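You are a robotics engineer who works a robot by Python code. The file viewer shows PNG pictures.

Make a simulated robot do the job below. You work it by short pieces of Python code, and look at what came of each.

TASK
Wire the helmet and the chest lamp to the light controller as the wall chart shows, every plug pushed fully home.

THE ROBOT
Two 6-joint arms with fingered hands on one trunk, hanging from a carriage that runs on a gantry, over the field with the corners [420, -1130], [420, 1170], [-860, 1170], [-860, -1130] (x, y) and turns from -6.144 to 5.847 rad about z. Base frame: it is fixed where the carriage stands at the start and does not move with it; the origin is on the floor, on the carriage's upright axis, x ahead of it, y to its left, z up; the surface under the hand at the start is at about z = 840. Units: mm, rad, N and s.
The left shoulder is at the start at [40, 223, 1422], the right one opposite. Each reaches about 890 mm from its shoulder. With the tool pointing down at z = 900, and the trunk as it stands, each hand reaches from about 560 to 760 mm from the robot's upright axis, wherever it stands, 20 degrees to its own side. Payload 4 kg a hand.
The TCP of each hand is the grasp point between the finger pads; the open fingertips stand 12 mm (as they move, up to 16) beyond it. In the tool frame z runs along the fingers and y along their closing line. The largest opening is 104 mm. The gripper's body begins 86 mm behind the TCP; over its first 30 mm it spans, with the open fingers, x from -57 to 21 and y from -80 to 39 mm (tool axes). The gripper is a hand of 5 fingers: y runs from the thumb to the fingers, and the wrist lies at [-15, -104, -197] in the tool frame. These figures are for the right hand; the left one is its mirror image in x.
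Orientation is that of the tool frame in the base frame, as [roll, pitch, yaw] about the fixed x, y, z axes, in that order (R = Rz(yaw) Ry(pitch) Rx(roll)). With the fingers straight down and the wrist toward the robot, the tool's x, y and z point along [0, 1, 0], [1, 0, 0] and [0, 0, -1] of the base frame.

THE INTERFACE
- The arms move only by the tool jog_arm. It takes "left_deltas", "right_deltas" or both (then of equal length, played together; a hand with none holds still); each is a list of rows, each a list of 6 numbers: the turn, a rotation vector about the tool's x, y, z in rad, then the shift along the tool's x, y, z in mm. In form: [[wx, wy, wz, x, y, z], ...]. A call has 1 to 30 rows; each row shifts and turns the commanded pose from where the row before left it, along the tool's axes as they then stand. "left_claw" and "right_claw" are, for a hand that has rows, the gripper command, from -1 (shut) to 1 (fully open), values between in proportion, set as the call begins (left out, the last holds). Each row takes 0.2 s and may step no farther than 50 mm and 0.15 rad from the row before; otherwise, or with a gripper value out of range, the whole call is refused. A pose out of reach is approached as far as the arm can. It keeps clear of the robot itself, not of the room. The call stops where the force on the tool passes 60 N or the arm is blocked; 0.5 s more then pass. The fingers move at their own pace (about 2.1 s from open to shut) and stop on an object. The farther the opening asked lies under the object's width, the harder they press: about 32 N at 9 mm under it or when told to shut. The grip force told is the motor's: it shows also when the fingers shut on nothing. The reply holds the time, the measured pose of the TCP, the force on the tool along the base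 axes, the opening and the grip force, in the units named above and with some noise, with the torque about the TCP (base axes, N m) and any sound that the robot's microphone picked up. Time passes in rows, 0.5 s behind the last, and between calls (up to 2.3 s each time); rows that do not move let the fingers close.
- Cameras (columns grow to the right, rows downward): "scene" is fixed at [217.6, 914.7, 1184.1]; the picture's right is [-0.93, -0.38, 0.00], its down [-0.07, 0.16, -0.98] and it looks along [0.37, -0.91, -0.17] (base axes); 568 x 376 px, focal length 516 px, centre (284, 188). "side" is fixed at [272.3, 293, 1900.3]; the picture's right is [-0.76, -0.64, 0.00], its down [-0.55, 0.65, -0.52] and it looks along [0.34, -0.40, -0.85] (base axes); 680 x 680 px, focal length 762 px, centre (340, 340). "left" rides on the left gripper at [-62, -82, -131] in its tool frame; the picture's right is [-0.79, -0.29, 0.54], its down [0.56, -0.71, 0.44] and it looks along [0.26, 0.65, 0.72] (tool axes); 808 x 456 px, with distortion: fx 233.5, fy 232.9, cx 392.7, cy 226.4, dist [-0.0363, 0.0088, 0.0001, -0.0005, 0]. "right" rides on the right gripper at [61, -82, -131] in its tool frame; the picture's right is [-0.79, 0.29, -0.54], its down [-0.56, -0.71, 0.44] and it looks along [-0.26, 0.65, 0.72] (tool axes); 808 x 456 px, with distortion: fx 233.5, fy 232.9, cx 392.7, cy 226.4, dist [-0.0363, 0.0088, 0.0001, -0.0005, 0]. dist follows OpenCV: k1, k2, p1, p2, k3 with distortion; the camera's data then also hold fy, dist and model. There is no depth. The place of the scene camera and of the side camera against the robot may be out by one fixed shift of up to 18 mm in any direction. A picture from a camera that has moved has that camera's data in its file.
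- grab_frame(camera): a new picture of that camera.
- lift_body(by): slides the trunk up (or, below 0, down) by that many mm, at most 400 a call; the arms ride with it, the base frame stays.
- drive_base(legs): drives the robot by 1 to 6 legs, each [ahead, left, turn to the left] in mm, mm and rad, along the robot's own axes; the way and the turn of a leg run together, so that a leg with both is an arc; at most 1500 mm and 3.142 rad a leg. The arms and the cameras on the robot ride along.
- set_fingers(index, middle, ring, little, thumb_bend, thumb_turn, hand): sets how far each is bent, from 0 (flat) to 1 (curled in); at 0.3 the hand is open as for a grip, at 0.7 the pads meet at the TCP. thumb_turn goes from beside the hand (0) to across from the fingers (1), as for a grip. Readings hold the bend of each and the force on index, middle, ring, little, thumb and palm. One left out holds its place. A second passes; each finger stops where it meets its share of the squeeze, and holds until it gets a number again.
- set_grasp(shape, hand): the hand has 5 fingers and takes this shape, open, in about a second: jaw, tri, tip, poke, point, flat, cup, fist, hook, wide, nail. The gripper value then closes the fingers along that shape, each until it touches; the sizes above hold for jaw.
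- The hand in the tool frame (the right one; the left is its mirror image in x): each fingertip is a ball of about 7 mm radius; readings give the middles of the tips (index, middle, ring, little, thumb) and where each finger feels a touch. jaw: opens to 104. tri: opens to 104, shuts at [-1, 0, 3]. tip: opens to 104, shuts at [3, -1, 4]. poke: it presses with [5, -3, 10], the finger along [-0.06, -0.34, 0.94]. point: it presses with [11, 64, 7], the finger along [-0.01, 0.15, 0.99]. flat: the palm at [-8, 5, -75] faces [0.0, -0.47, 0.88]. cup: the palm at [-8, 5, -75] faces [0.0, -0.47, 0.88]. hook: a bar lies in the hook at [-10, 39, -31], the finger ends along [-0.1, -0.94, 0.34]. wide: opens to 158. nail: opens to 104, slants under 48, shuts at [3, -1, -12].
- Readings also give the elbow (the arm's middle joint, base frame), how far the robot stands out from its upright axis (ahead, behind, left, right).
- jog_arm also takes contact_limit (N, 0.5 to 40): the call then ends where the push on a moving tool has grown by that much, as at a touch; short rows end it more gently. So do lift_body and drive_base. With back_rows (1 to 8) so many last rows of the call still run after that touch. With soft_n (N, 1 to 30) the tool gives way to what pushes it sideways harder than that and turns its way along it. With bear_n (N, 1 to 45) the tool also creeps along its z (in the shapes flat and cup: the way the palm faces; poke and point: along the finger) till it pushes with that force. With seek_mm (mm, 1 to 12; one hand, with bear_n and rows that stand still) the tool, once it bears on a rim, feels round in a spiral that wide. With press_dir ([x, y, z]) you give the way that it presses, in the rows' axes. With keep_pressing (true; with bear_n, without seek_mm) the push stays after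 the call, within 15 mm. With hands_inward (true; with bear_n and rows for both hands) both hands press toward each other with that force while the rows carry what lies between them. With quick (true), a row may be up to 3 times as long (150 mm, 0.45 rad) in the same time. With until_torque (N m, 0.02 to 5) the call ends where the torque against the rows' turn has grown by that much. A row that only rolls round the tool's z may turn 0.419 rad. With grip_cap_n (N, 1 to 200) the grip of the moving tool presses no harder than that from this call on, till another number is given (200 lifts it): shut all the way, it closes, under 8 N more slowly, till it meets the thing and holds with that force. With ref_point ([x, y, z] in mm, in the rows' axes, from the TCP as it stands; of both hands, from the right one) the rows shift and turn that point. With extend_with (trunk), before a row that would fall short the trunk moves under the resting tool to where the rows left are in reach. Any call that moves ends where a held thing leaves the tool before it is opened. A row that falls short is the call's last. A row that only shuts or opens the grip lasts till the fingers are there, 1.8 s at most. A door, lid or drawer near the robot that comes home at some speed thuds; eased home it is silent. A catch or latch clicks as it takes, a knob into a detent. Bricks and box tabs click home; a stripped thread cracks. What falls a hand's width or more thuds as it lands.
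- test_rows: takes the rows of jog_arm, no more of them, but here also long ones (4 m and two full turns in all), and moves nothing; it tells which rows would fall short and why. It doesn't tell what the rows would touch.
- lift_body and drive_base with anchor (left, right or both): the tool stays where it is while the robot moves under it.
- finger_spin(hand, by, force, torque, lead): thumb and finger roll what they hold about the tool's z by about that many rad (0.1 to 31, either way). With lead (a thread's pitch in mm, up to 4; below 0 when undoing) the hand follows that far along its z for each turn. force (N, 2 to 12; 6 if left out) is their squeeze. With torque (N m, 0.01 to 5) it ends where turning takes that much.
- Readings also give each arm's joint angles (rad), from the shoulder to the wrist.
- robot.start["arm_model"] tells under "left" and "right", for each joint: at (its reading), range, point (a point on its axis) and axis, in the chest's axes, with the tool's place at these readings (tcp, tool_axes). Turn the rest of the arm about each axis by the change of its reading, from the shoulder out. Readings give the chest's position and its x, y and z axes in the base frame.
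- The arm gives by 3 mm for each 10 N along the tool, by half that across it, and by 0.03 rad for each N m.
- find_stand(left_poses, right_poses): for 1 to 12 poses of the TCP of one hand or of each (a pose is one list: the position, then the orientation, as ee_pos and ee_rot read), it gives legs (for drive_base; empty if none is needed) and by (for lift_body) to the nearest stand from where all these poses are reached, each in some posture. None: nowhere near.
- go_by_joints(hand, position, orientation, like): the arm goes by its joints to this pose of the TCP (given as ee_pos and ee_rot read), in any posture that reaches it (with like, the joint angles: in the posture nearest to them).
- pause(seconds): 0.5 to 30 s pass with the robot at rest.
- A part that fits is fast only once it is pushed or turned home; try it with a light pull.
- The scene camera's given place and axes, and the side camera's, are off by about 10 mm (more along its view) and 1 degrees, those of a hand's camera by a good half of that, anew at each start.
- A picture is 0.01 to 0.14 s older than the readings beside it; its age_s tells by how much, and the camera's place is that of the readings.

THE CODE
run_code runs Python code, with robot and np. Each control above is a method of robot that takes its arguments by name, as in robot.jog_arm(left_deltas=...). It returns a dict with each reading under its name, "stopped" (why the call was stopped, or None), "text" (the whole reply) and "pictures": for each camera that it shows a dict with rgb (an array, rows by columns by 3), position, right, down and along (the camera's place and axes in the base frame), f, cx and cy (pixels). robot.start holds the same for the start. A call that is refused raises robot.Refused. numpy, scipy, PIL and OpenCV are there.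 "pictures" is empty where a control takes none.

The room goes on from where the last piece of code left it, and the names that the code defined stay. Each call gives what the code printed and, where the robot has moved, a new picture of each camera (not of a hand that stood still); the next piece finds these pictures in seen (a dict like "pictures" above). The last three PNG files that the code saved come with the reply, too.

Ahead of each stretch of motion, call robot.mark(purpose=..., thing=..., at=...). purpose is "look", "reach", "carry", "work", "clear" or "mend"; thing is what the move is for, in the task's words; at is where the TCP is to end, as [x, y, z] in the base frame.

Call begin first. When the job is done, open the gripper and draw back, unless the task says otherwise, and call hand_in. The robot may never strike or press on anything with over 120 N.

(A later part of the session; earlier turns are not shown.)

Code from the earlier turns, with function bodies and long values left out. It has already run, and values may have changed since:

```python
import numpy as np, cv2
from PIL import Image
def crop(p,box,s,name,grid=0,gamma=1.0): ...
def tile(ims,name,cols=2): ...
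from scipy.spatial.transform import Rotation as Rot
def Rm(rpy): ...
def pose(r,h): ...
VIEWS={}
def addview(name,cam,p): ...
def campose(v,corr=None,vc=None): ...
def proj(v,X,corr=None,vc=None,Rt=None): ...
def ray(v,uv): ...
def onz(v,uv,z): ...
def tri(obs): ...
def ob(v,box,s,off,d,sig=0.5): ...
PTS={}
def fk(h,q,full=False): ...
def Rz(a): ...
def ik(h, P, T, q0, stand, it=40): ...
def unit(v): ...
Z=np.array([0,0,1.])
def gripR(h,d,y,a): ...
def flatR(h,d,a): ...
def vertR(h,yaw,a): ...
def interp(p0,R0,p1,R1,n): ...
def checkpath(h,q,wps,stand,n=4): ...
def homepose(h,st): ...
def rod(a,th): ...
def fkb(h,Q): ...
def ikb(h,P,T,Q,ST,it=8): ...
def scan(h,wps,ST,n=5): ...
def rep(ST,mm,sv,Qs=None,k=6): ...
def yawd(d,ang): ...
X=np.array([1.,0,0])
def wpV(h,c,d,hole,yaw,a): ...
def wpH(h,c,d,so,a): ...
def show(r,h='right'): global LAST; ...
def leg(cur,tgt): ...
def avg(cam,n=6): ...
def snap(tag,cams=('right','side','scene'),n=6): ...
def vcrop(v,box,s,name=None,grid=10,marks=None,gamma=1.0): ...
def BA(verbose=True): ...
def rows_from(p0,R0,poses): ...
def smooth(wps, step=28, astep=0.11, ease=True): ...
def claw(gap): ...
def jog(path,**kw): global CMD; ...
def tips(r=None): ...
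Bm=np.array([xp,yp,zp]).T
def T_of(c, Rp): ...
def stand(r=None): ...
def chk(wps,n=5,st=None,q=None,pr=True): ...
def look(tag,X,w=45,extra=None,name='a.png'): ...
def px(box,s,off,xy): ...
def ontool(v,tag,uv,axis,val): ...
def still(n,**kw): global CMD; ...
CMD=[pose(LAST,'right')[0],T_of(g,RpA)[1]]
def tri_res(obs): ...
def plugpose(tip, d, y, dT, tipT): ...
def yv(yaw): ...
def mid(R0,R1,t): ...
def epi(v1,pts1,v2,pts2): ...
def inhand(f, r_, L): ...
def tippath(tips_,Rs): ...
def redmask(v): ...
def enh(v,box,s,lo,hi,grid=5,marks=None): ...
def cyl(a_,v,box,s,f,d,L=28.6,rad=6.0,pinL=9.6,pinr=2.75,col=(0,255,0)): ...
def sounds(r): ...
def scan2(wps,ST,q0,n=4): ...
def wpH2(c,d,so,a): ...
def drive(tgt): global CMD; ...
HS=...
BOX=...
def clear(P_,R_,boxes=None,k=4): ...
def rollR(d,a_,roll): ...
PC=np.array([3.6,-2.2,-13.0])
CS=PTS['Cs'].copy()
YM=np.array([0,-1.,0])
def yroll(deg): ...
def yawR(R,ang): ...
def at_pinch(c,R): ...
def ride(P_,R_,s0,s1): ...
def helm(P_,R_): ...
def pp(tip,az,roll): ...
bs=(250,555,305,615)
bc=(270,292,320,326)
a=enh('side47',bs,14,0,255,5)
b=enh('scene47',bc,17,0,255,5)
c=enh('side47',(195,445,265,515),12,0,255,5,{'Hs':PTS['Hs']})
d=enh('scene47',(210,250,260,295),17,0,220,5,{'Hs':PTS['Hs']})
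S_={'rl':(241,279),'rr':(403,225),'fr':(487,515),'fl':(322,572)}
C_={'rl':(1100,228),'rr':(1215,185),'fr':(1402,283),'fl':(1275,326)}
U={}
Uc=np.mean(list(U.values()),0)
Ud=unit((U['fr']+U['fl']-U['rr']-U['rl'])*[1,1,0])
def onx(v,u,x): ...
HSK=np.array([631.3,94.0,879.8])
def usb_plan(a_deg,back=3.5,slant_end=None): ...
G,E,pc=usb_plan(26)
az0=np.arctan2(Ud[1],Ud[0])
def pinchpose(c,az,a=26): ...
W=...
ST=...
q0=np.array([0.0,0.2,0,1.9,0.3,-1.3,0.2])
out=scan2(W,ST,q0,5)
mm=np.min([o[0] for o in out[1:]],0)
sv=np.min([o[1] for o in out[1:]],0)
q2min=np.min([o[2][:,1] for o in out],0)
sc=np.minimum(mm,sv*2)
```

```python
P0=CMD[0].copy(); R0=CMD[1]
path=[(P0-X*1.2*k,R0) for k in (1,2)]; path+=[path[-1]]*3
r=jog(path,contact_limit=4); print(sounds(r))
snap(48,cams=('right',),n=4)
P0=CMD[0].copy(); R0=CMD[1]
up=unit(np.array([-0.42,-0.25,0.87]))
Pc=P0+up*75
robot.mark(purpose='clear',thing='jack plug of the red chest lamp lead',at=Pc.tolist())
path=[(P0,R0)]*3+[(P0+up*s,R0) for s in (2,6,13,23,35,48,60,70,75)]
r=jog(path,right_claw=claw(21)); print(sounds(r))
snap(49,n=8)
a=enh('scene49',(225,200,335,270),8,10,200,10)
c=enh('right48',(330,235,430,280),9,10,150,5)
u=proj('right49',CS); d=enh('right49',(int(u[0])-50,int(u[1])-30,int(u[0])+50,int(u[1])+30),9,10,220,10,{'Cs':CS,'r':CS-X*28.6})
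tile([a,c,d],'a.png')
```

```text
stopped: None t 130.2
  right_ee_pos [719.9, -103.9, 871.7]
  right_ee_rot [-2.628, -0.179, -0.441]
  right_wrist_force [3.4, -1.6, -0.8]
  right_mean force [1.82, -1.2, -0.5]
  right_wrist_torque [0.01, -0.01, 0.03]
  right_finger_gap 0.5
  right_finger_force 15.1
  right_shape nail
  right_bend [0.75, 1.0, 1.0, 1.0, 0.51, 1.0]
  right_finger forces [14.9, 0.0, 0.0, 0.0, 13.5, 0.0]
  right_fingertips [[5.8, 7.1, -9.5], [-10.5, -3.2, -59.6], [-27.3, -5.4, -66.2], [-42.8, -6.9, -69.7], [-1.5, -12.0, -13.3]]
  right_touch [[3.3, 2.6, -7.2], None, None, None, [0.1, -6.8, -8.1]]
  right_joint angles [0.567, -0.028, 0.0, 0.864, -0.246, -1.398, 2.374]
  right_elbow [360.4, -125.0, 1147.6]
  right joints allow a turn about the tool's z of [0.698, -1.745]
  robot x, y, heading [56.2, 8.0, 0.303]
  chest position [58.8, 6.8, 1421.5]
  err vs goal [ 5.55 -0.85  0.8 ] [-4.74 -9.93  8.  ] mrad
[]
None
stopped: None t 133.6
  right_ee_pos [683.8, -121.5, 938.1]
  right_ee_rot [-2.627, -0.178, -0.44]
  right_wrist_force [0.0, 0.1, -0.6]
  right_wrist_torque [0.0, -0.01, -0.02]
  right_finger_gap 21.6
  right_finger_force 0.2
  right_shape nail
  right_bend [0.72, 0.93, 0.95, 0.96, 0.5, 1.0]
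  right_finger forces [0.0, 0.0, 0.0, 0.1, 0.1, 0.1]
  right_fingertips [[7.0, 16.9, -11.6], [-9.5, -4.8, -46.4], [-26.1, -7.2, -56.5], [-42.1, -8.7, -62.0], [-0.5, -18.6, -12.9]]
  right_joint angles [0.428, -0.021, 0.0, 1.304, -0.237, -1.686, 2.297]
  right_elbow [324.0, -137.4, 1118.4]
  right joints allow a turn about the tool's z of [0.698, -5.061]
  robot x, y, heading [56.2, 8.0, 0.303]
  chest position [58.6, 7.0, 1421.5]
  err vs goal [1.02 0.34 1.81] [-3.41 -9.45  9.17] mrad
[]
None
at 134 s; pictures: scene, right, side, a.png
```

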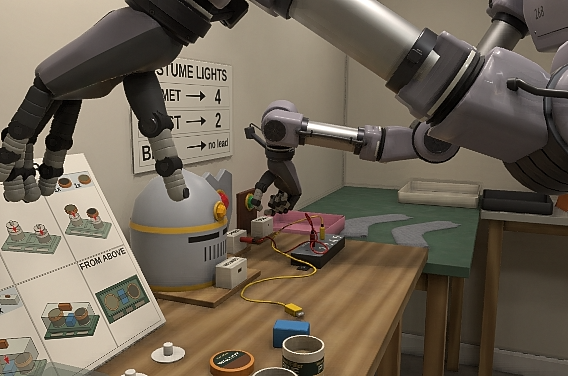

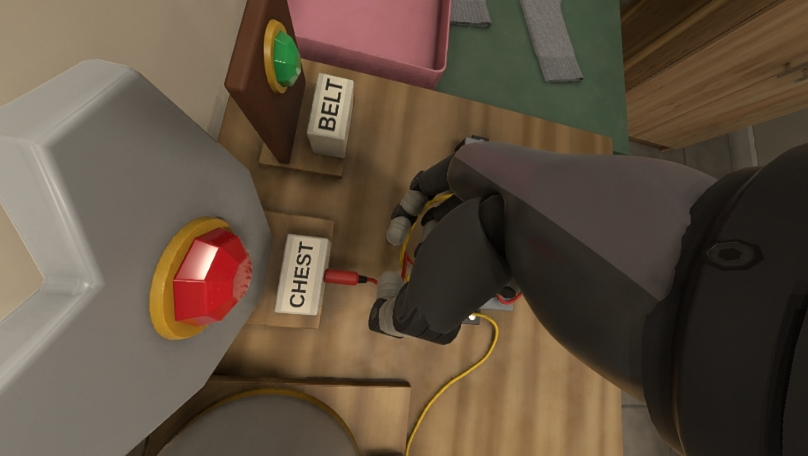

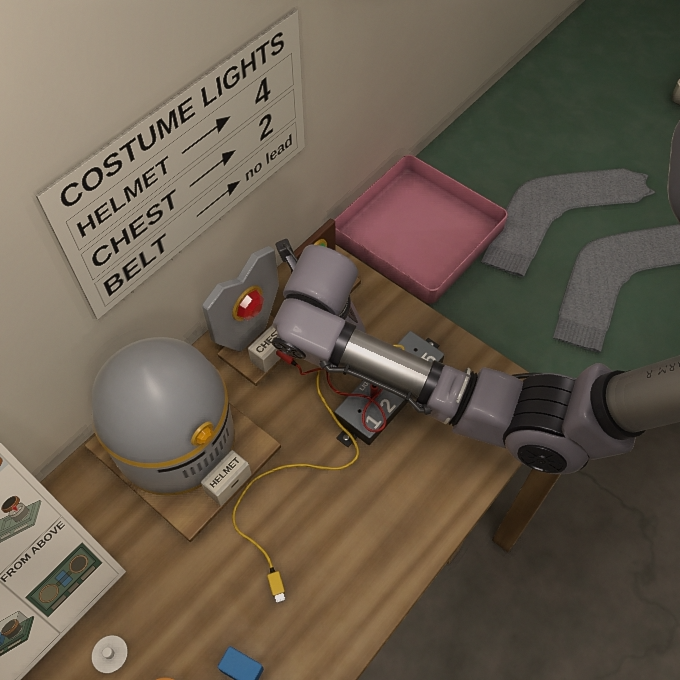

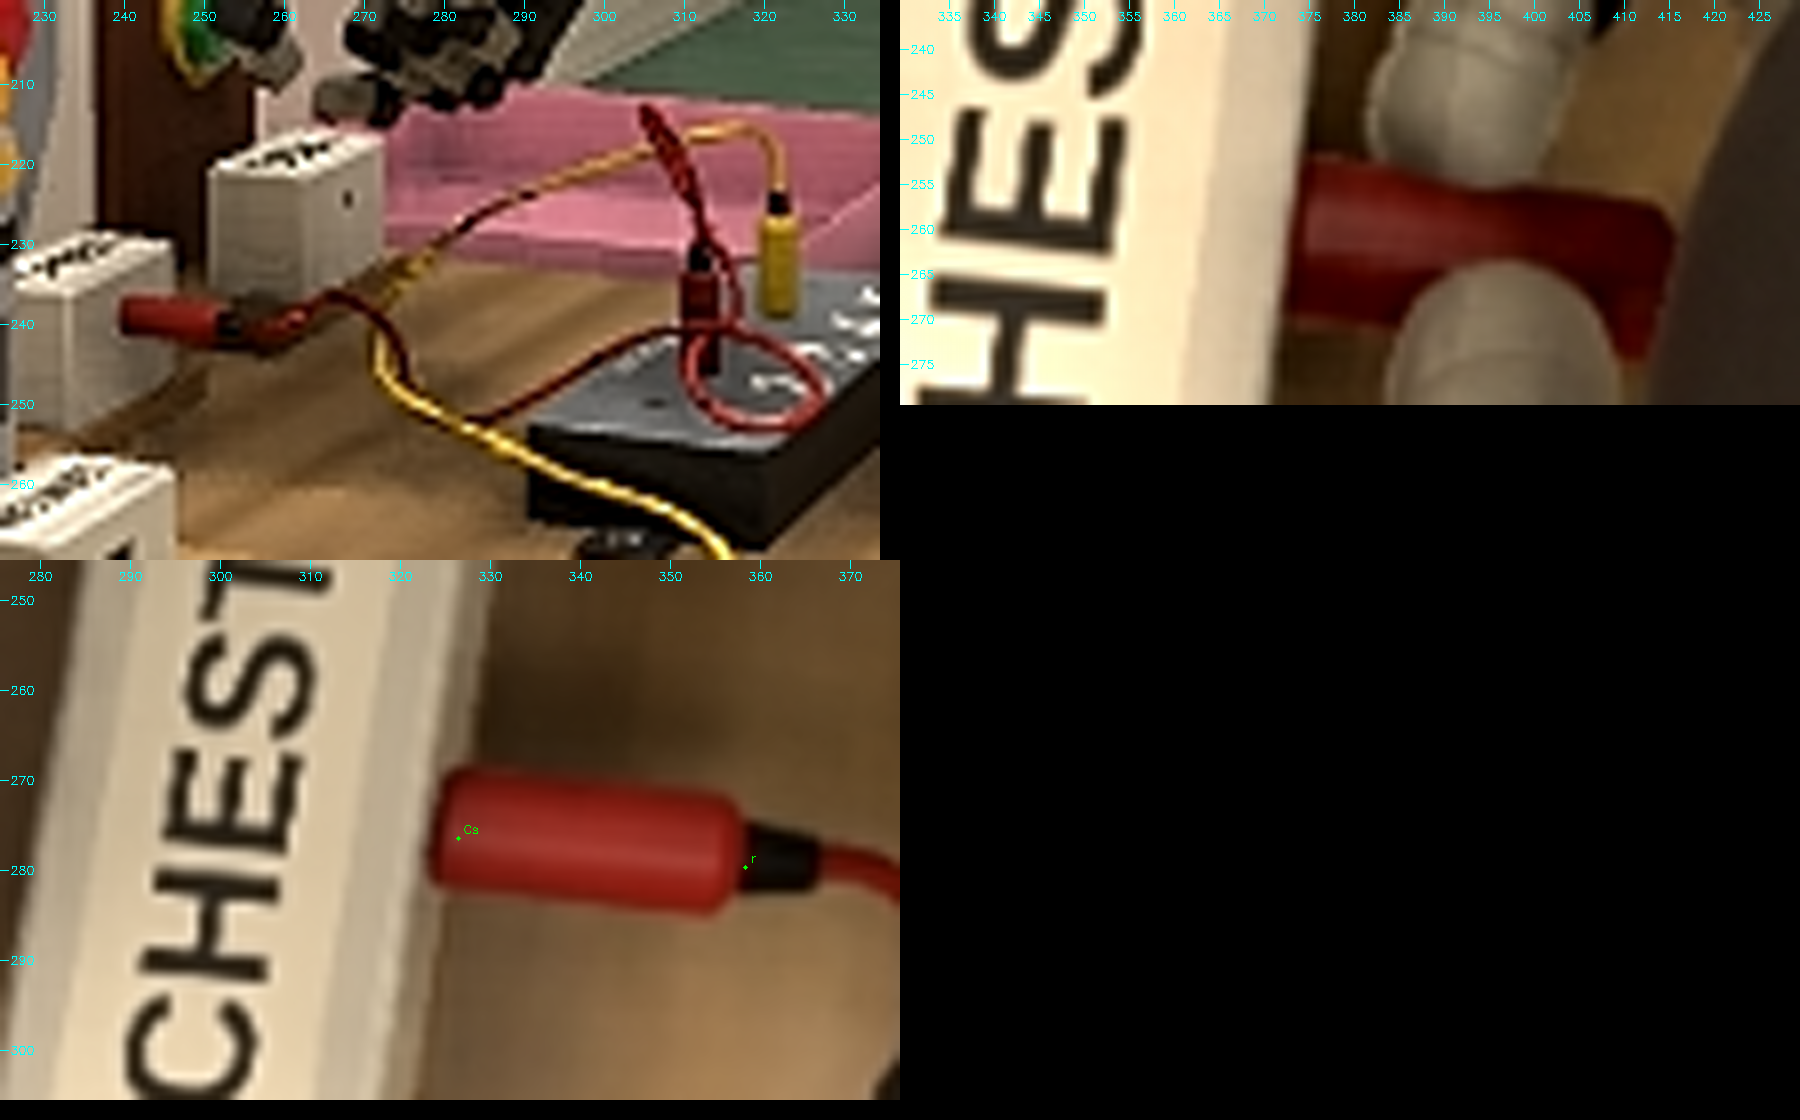

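```python
S0=stand(); S1=np.array([S0[0]-8,330,0.35,1421.5])
G,E,pc=usb_plan(26)
Hi=(G[0]+np.array([0,-10,150]),G[1])
Pre=ride(*Hi,S1,S0); print(Pre[0])
w1=(np.array([640,-135,985.]),mid(CMD[1],Pre[1],0.15)); w2=(np.array([560,-165,1000.]),mid(CMD[1],Pre[1],0.58))
print(Rot.from_matrix(Pre[1]@CMD[1].T).as_rotvec())
q=chk([w1,w2,Pre])
path=smooth([CMD,w1,w2,Pre],30,0.135); print(len(path))
print(min(clear(*p)[0] for p in path[2:]),min(helm(*p) for p in path))
print(robot.test_rows(right_deltas=rows_from(CMD[0],CMD[1],path))['text'][:300])
W=[(G[0]+Z*70,G[1]),G,(G[0]+Z*40,G[1]),pinchpose([520,150,905],az0*2/3),pinchpose([550,120,905],az0/3),pinchpose([585,96,890],0.05),E,(E[0]+X*8,E[1])]
chk(W,st=S1,q=q)
print([ (helm(*ride(*Pre,S0,S0+(S1-S0)*t)),) for t in np.linspace(0,1,5)])
print('left',ride(*pose(LAST,'left'),S0,S1)[0])
```

```text
[ 501.53 -198.26  984.12]
[-0.05 -0.67  2.52]
[ 0.23  0.02  0.    1.73 -0.18 -1.75  1.91] marg 0.25 sv 0.44 err 0.000 elbow [ 269. -169. 1094.] wrist [ 566. -140. 1196.] cam [ 658. -132. 1150.]
[-0.19  0.49  0.    2.14  0.49 -1.32  1.13] marg 0.32 sv 0.29 err 0.000 elbow [ 185. -356. 1117.] wrist [ 481. -258. 1187.] cam [ 525. -168. 1162.]
[-0.32  0.92  0.    2.05  1.33 -1.   -0.05] marg 0.38 sv 0.24 err 0.000 elbow [ 211. -466. 1214.] wrist [ 500. -335. 1161.] cam [ 450. -249. 1134.]
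22
(66.1, 'rP', 'rplug') (108.6, 'tI')
every row is in reach
right fingertips at the last pose, as now bent (base frame): [[517.0, -186.0, 996.0], [523.0, -222.0, 1022.0], [533.0, -237.0, 1023.0], [543.0, -251.0, 1022.0], [495.0, -216.0, 996.0]]
[-0.22  0.63  0.    1.83  1.19 -1.11 -0.26] marg 0.51 sv 0.27 err 0.000 elbow [ 204.  -68. 1144.] wrist [ 508.   19. 1081.] cam [ 453.  103. 1054.]
[-0.15  0.5   0.    1.58  1.16 -1.1  -0.48] marg 0.73 sv 0.35 err 0.000 elbow [ 207.  -25. 1118.] wrist [ 508.   19. 1011.] cam [453. 103. 984.]
[-0.19  0.57  0.    1.73  1.17 -1.11 -0.35] marg 0.78 sv 0.36 err 0.000 elbow [ 203.  -49. 1131.] wrist [ 508.   19. 1051.] cam [ 453.  103. 1024.]
[-0.4   0.38  0.    1.94  0.35 -0.8   0.72] marg 0.57 sv 0.33 err 0.000 elbow [ 116.  -18. 1115.] wrist [ 421.   60. 1069.] cam [ 449.  155. 1041.]
[-0.3   0.1   0.    1.81 -0.45 -1.02  1.66] marg 0.50 sv 0.39 err 0.000 elbow [ 110.   76. 1085.] wrist [ 417.  137. 1069.] cam [ 508.  178. 1041.]
[ 0.02  0.01  0.    1.44 -0.71 -1.47  2.35] marg 0.41 sv 0.40 err 0.000 elbow [ 201.  143. 1078.] wrist [ 506.  204. 1054.] cam [ 598.  166. 1026.]
[ 0.12  0.03  0.    1.29 -0.69 -1.46  2.41] marg 0.42 sv 0.43 err 0.000 elbow [ 235.  149. 1084.] wrist [ 540.  206. 1045.] cam [ 630.  163. 1018.]
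[ 0.14  0.04  0.    1.26 -0.68 -1.45  2.42] marg 0.43 sv 0.42 err 0.000 elbow [ 243.  149. 1085.] wrist [ 548.  206. 1045.] cam [ 638.  163. 1018.]
[((235.7, 'iP'),), ((174.4, 'iP'),), ((129.9, 'iP'),), ((101.8, 'lM'),), ((87.2, 'lM'),)]
left [ 464.01  931.29 1116.5 ]
at 134 s; pictures: scene, side
```

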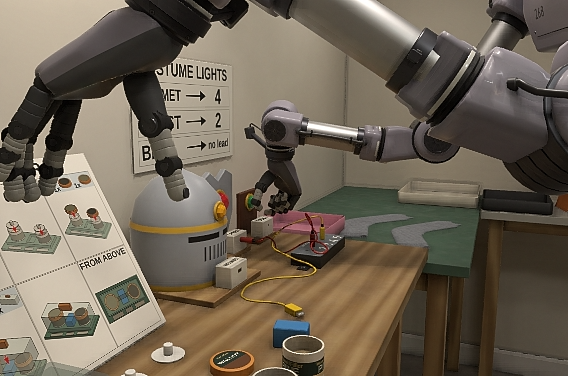

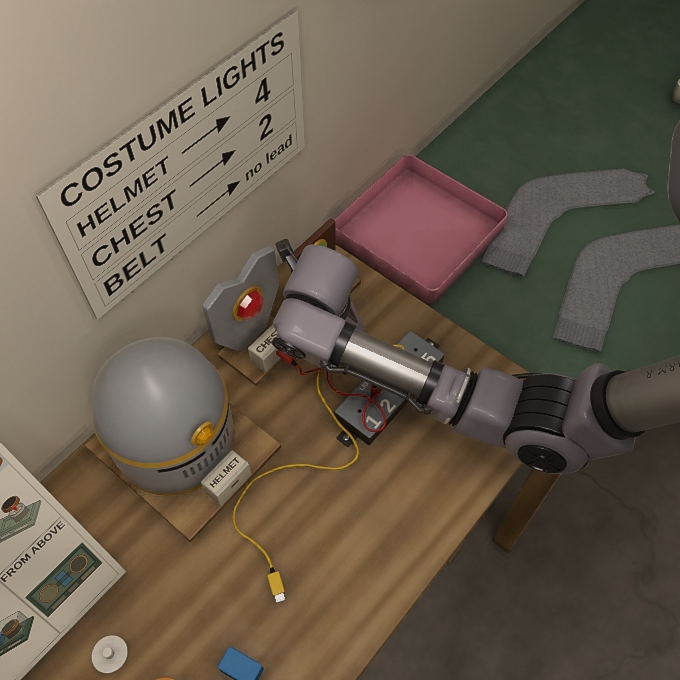

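```python
fr=robot.grab_frame(camera='left')
pl=fr['pictures']['left']; Image.fromarray(pl['rgb']).resize((1616,912)).save('l.png'); print(pl['position'],pl['along'])
```

```text
[ 439.2  503.8 1248. ] [ 0.54  0.44 -0.72]
at 134 s; pictures: l.png
```

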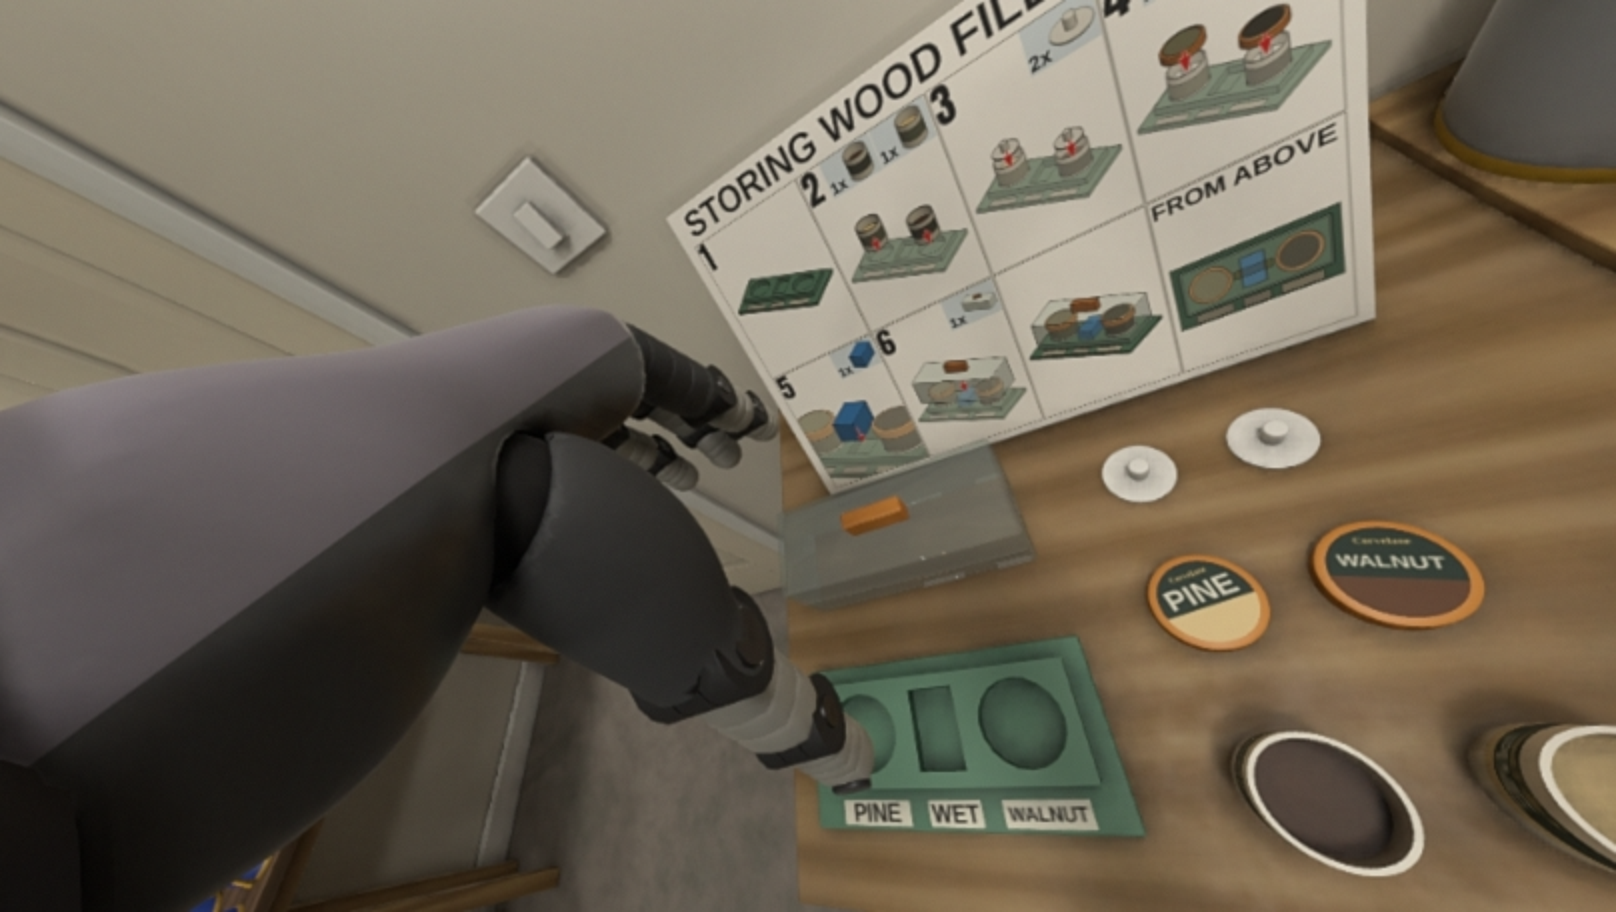

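```python
addview('left49','left',avg('left',2))
for nm,xy,z in [('foot1',(555,650),0),('foot2',(555,880),0),('top',(290,850),800),('top2',(230,900),800),('bench edge',(795,800),840),('bench edge2',(785,500),840)]:
    print(nm,onz('left49',np.array(xy)/2,z))
print([k for k in VIEWS][:60])
a=vcrop('right37',(0,0,300,200),4,None,20,{'L':np.array([464,931,1105.]),'L0':np.array([464,931,840.]),'sc':np.array([218,915,1184.])},0.7)
Image.fromarray(a).save('a.png')
Image.fromarray(robot.start['pictures']['left']['rgb']).save('b.png')
```

```text
foot1 [ 836.03 2474.91    0.  ]
foot2 [ 100.27 2219.04    0.  ]
top [ 301.41 1963.79  800.  ]
top2 [ 213.56 2171.78  800.  ]
bench edge [405.1  758.57 840.  ]
bench edge2 [684.03 755.4  840.  ]
['side0', 'scene0', 'right0', 'left0', 'right1', 'side1', 'scene1', 'right2', 'side2', 'scene2', 'right3', 'side3', 'scene3', 'right4', 'side4', 'scene4', 'right5', 'side5', 'scene5', 'right6', 'side6', 'scene6', 'right7', 'side7', 'scene7', 'right8', 'side8', 'scene8', 'right9', 'side9', 'scene9', 'right10', 'side10', 'scene10', 'right11', 'side11', 'scene11', 'right12', 'side12', 'scene12', 'right13', 'side13', 'scene13', 'right14', 'side14', 'scene14', 'right15', 'side15', 'scene15', 'right16', 'side16', 'scene16', 'right17', 'side17', 'scene17', 'right18', 'side18', 'scene18', 'right19', 'side19']
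at 134 s; pictures: a.png, b.png
```

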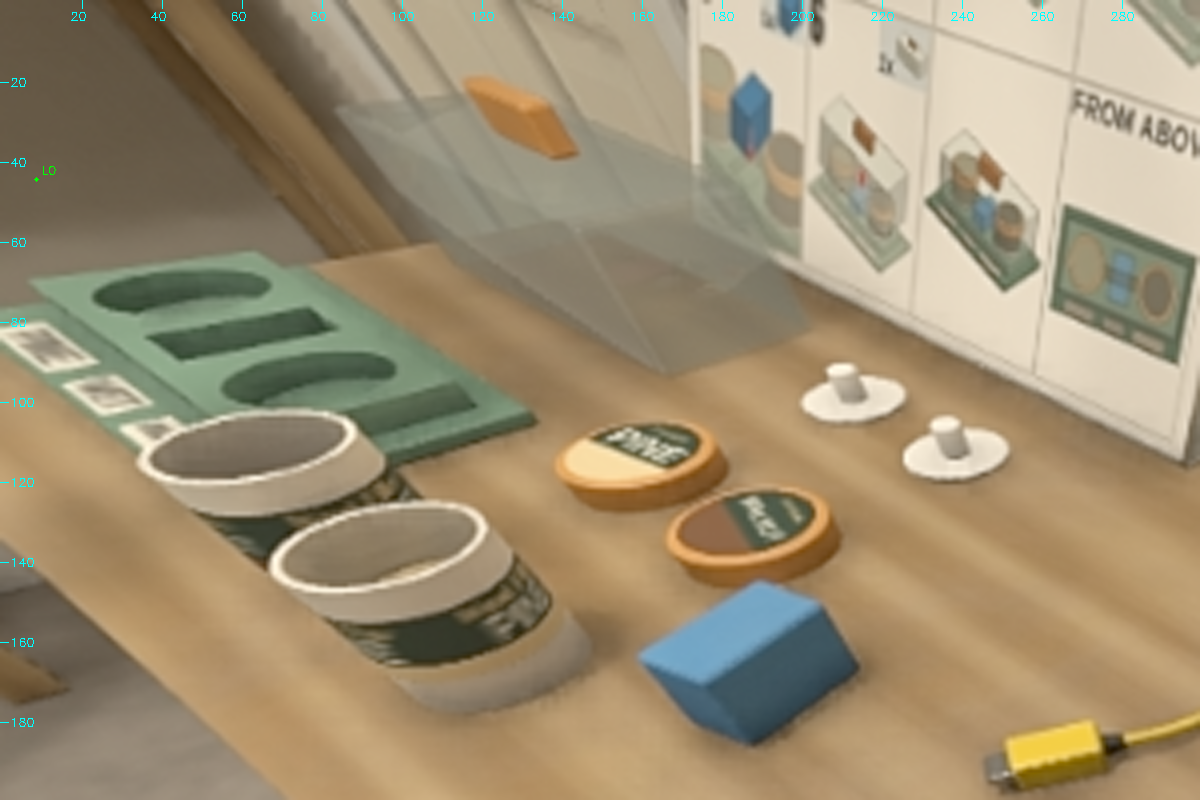

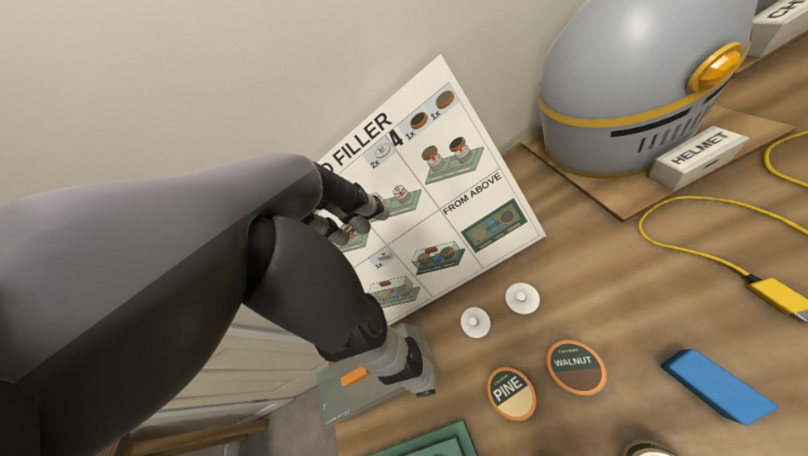

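```python
robot.mark(purpose='reach',thing='USB plug of the yellow helmet lead',at=G[0].tolist())
r=jog(path,right_claw=claw(27))
if not r['stopped']:
    cur=np.array(LAST['robot x, y, heading']); tgt=(cur[0]+S1[0]-S0[0],cur[1]+S1[1]-S0[1],S1[2])
    r=drive(tgt); print(CMD[0],Hi[0])
snap(50,n=8)
look(50,Uc,w=45,extra={k:v for k,v in U.items()})
u=proj('right50',HSK); print(u)
Image.fromarray(enh('right50',(int(u[0])-45,int(u[1])-35,int(u[0])+45,int(u[1])+35),10,0,200,10,{'Hs':HSK})).save('b.png')
```

```text
stopped: None t 138.4
  right_ee_pos [503.7, -199.5, 984.0]
  right_ee_rot [-3.08, -0.435, 2.295]
  right_wrist_force [0.2, 0.3, 0.0]
  right_wrist_torque [0.01, 0.0, 0.04]
  right_finger_gap 26.3
  right_finger_force 0.0
  right_shape nail
  right_bend [0.71, 0.93, 0.95, 0.96, 0.5, 1.0]
  right_finger forces [0.0, 0.0, 0.0, 0.0, 0.0, 0.0]
  right_fingertips [[8.0, 19.9, -11.6], [-9.5, -4.8, -46.4], [-26.1, -7.2, -56.5], [-42.1, -8.7, -62.0], [0.4, -21.9, -12.2]]
  right_joint angles [-0.295, 0.899, 0.0, 2.032, 1.323, -1.023, -0.072]
  right_elbow [210.1, -461.1, 1208.7]
  right joints allow a turn about the tool's z of [1.571, -1.396]
  robot x, y, heading [56.2, 8.0, 0.303]
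  chest position [58.5, 7.0, 1421.5]
  err vs goal [ 2.17 -1.24 -0.12] [ -6.02 -16.86   8.36] mrad
stopped: None t 140.7
  right_ee_pos [507.0, 144.4, 984.0]
  right_ee_rot [-3.078, -0.441, 2.337]
  right_wrist_force [0.1, 0.0, -0.1]
  right_wrist_torque [0.0, -0.01, 0.0]
  right_finger_gap 26.3
  right_finger_force 0.0
  right_shape nail
  right_bend [0.71, 0.93, 0.95, 0.96, 0.5, 1.0]
  right_finger forces [0.0, 0.0, 0.0, 0.0, 0.0, 0.0]
  right_fingertips [[8.0, 19.9, -11.6], [-9.5, -4.8, -46.4], [-26.1, -7.2, -56.5], [-42.1, -8.7, -62.0], [0.4, -21.9, -12.2]]
  right_joint angles [-0.295, 0.899, 0.0, 2.032, 1.323, -1.025, -0.068]
  right_elbow [223.3, -132.7, 1208.4]
  robot x, y, heading [53.7, 331.2, 0.342]
  chest position [52.4, 331.6, 1421.6]
[504.78 145.54 984.13] [502.68 145.77 984.12]
right50 (321, 267, 411, 357) 6.666666666666667
side50 (245, 553, 305, 613) 10.0
scene50 (263, 276, 323, 336) 10.0
[493.23 304.52]
at 141 s; pictures: scene, right, left, side, a.png, b.png
```

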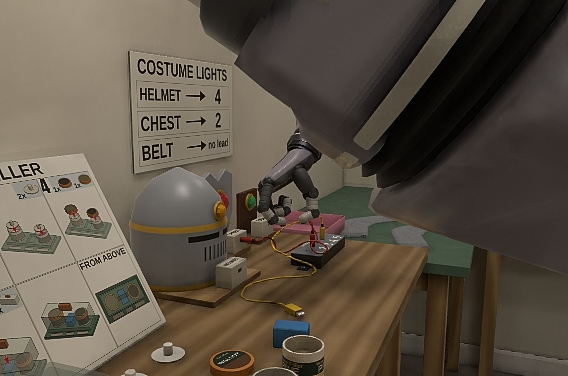

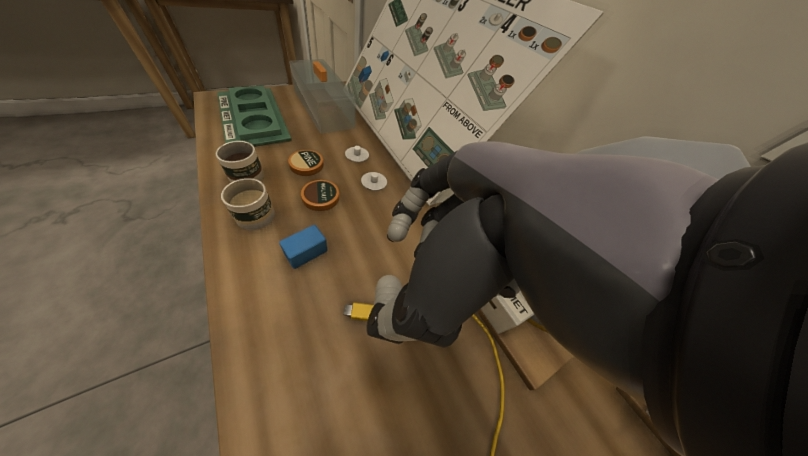

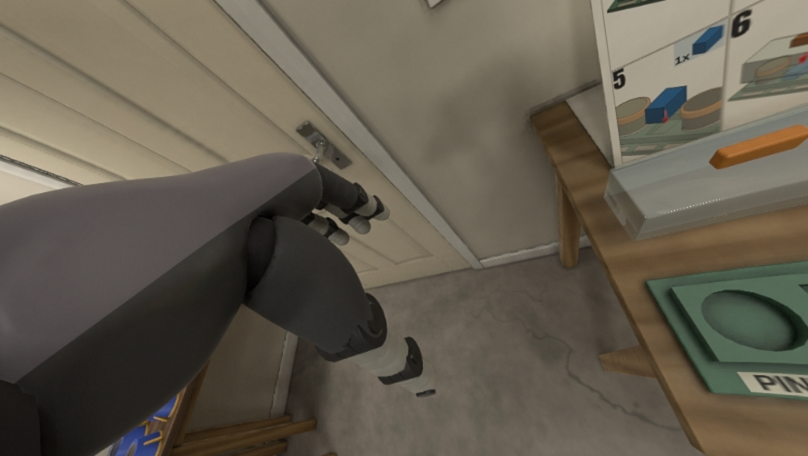

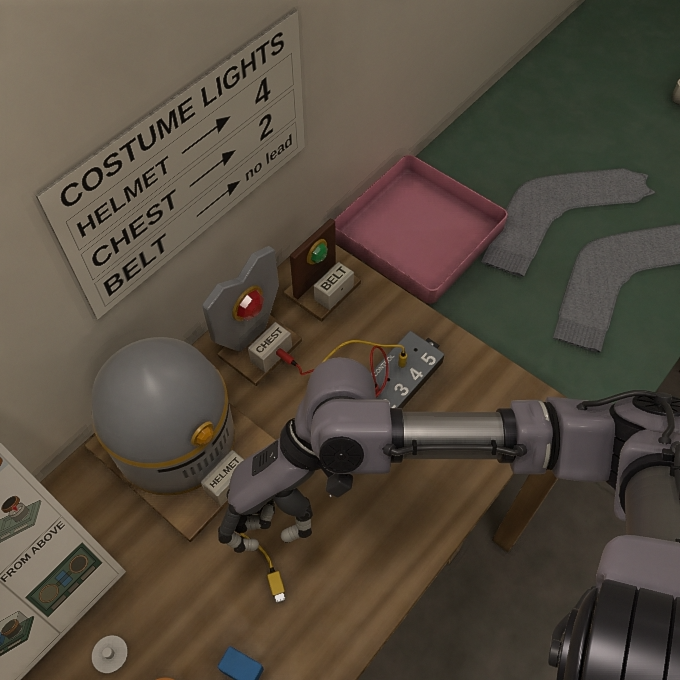

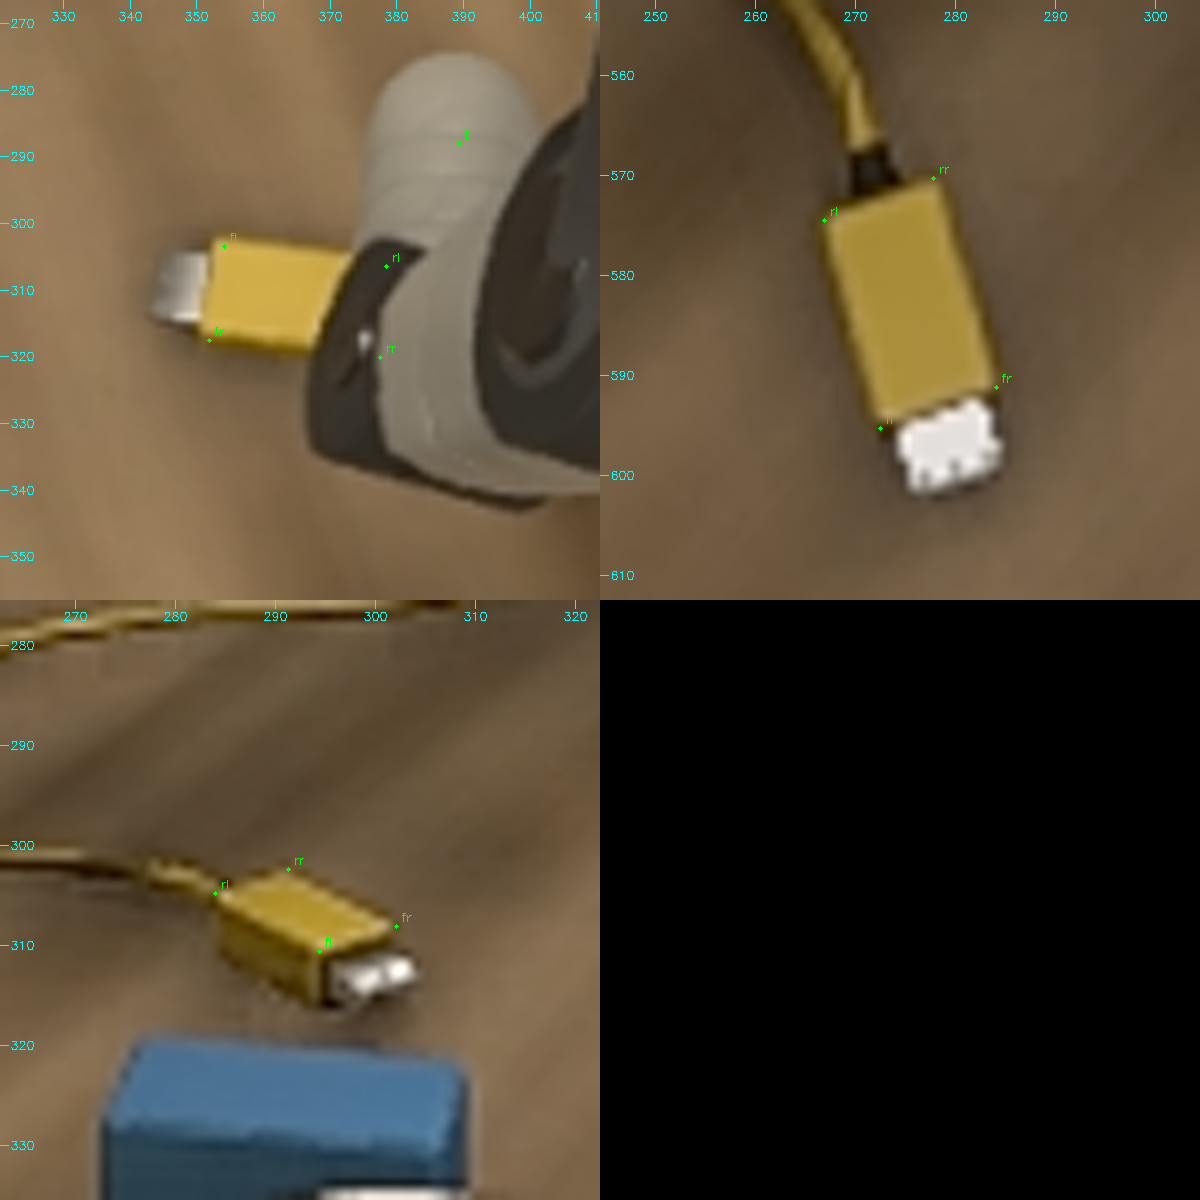

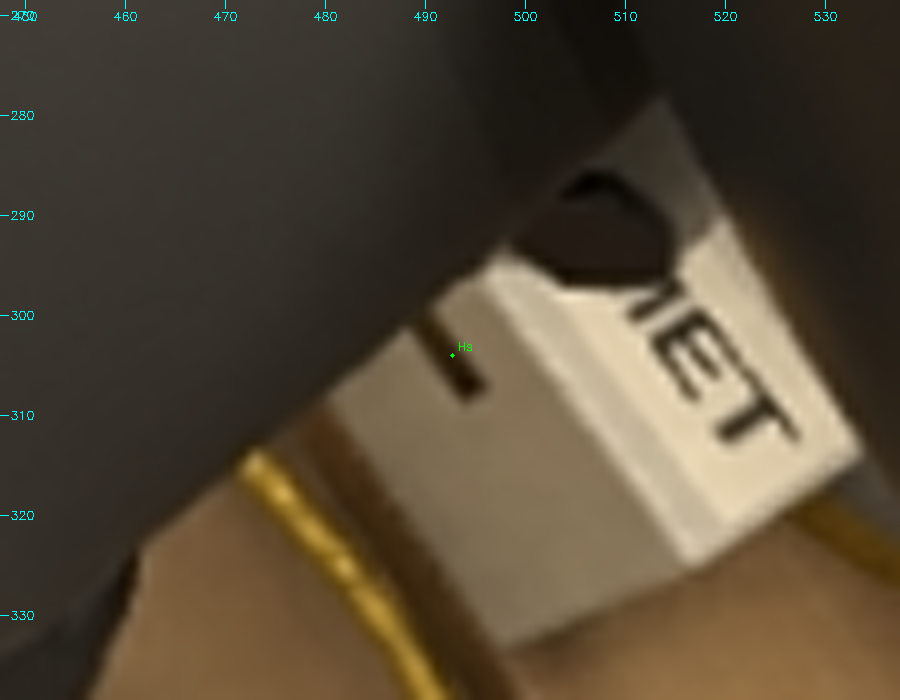

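```python
PC=np.array([3.8,-2.0,-12.6])
G,E,pc=usb_plan(25,4.5)
path=smooth([CMD,(G[0]+Z*50,G[1]),(G[0]+Z*12,G[1])],22,0.1); print(len(path))
r=jog(path)
snap(51,n=6)
p,R=pose(LAST,'right'); ti=[p+R@np.array(LAST['right_fingertips'][i]) for i in (0,4)]; print(ti)
look(51,Uc,w=45,extra={k:v for k,v in U.items()})
```

```text
9
stopped: None t 143.6
  right_ee_pos [510.0, 151.6, 845.7]
  right_ee_rot [-3.087, -0.418, 2.341]
  right_wrist_force [-0.2, 0.5, -0.4]
  right_wrist_torque [0.02, -0.01, 0.01]
  right_finger_gap 26.3
  right_finger_force 0.0
  right_shape nail
  right_bend [0.71, 0.93, 0.95, 0.96, 0.5, 1.0]
  right_finger forces [0.1, 0.0, 0.0, 0.1, 0.0, 0.0]
  right_fingertips [[8.0, 19.9, -11.6], [-9.5, -4.8, -46.4], [-26.1, -7.2, -56.5], [-42.1, -8.7, -62.0], [0.4, -21.9, -12.2]]
  right_joint angles [-0.154, 0.511, 0.0, 1.623, 1.147, -1.093, -0.466]
  right_elbow [205.9, -30.5, 1119.8]
  right joints allow a turn about the tool's z of [2.618, -1.745]
  robot x, y, heading [51.8, 333.4, 0.34]
  chest position [52.4, 332.1, 1421.6]
  err vs goal [ 6.14 -3.15 -0.67] [ -4.03 -18.57   4.54] mrad
[array([522.59, 168.07, 858.54]), array([498.31, 133.2 , 858.09])]
right51 (331, 217, 421, 307) 6.666666666666667
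side51 (245, 553, 305, 613) 10.0
scene51 (263, 276, 323, 336) 10.0
at 144 s; pictures: scene, right, side, a.png
```

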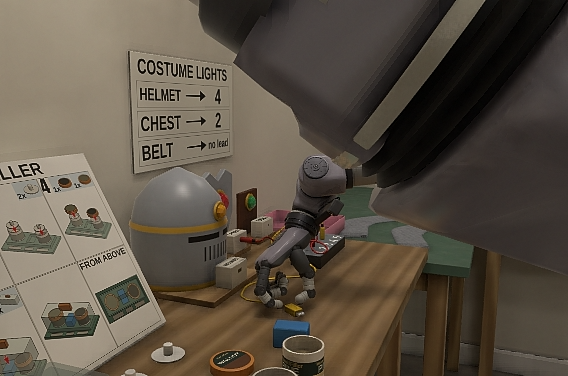

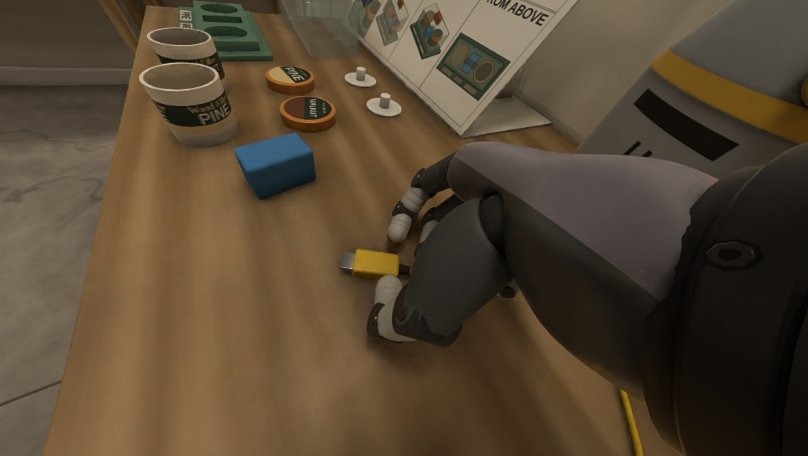

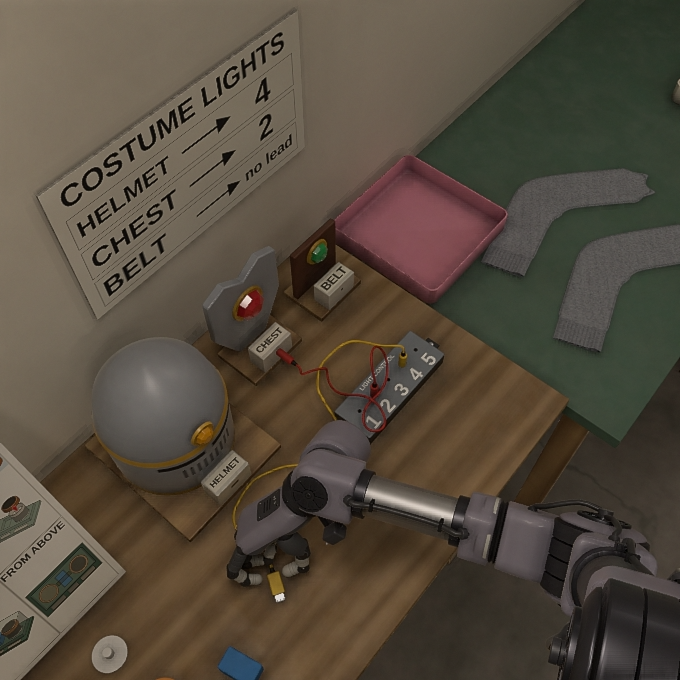

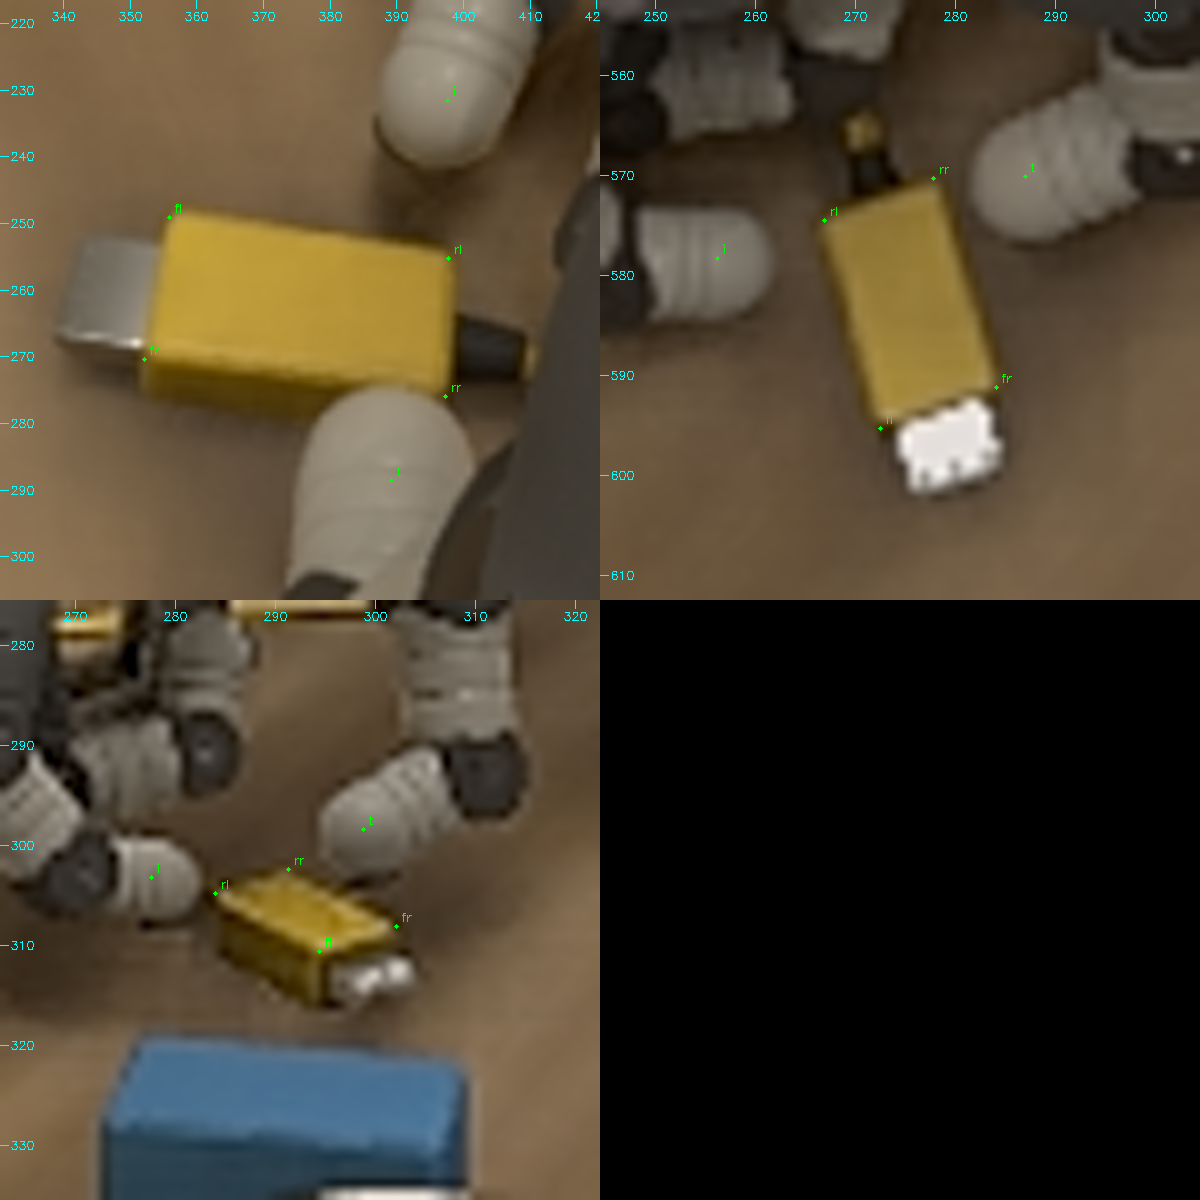

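```python
p,R=pose(LAST,'right'); CMD=[p,R]
path=smooth([CMD,(G[0]+Z*5,G[1])],3.5,0.02,ease=False)+[(G[0]+Z*(5-1.2*k),G[1]) for k in range(1,8)]
r=jog(path,contact_limit=3)
snap(52,n=6)
p,R=pose(LAST,'right'); ti=[p+R@np.array(LAST['right_fingertips'][i]) for i in (0,4)]; print(ti,[((t-Uc)@Ud,(t-Uc)@np.cross(Z,Ud)) for t in ti])
look(52,Uc,w=45,extra={k:v for k,v in U.items()})
```

```text
stopped: stopped in row 8 (right hand): the force on the tool changed by as much as was asked; the commanded pose now lies on the row's line, as far along as the tool got t 145.8
  right_ee_pos [502.7, 154.8, 835.8]
  right_ee_rot [-3.075, -0.431, 2.334]
  right_wrist_force [-1.0, 0.5, 0.6]
  right_wrist_torque [-0.02, 0.02, 0.03]
  right_finger_gap 26.7
  right_finger_force 0.0
  right_shape nail
  right_bend [0.71, 0.93, 0.95, 0.96, 0.5, 1.0]
  right_finger forces [0.0, 0.0, 0.0, 0.0, 0.6, 0.1]
  right_fingertips [[8.0, 19.9, -11.6], [-9.5, -4.8, -46.4], [-26.1, -7.2, -56.5], [-42.1, -8.7, -62.0], [1.2, -20.6, -13.1]]
  right_touch [None, None, None, None, [-4.0, -14.9, -6.0]]
  right_joint angles [-0.152, 0.49, 0.0, 1.599, 1.14, -1.096, -0.482]
  right_elbow [203.4, -25.5, 1116.5]
  right joints allow a turn about the tool's z of [2.618, -1.571]
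  robot x, y, heading [51.8, 333.4, 0.34]
  chest position [52.4, 332.1, 1421.6]
  stopped in row 8 (right hand) the force on the tool changed by as much as was asked; the commanded pose now lies on the row's line, as far along as the tool got
  err vs goal [-1.16  0.05  4.83] [-2.23 -1.68  2.5 ] mrad
[array([515.54, 171.22, 848.45]), array([491.89, 137.62, 849.42])] [(np.float64(-4.3788579774208545), np.float64(-21.75280741284474)), (np.float64(-1.682083636325341), np.float64(19.24147820308808))]
right52 (344, 210, 434, 300) 6.666666666666667
side52 (245, 553, 305, 613) 10.0
scene52 (263, 276, 323, 336) 10.0
at 146 s; pictures: scene, right, side, a.png
```

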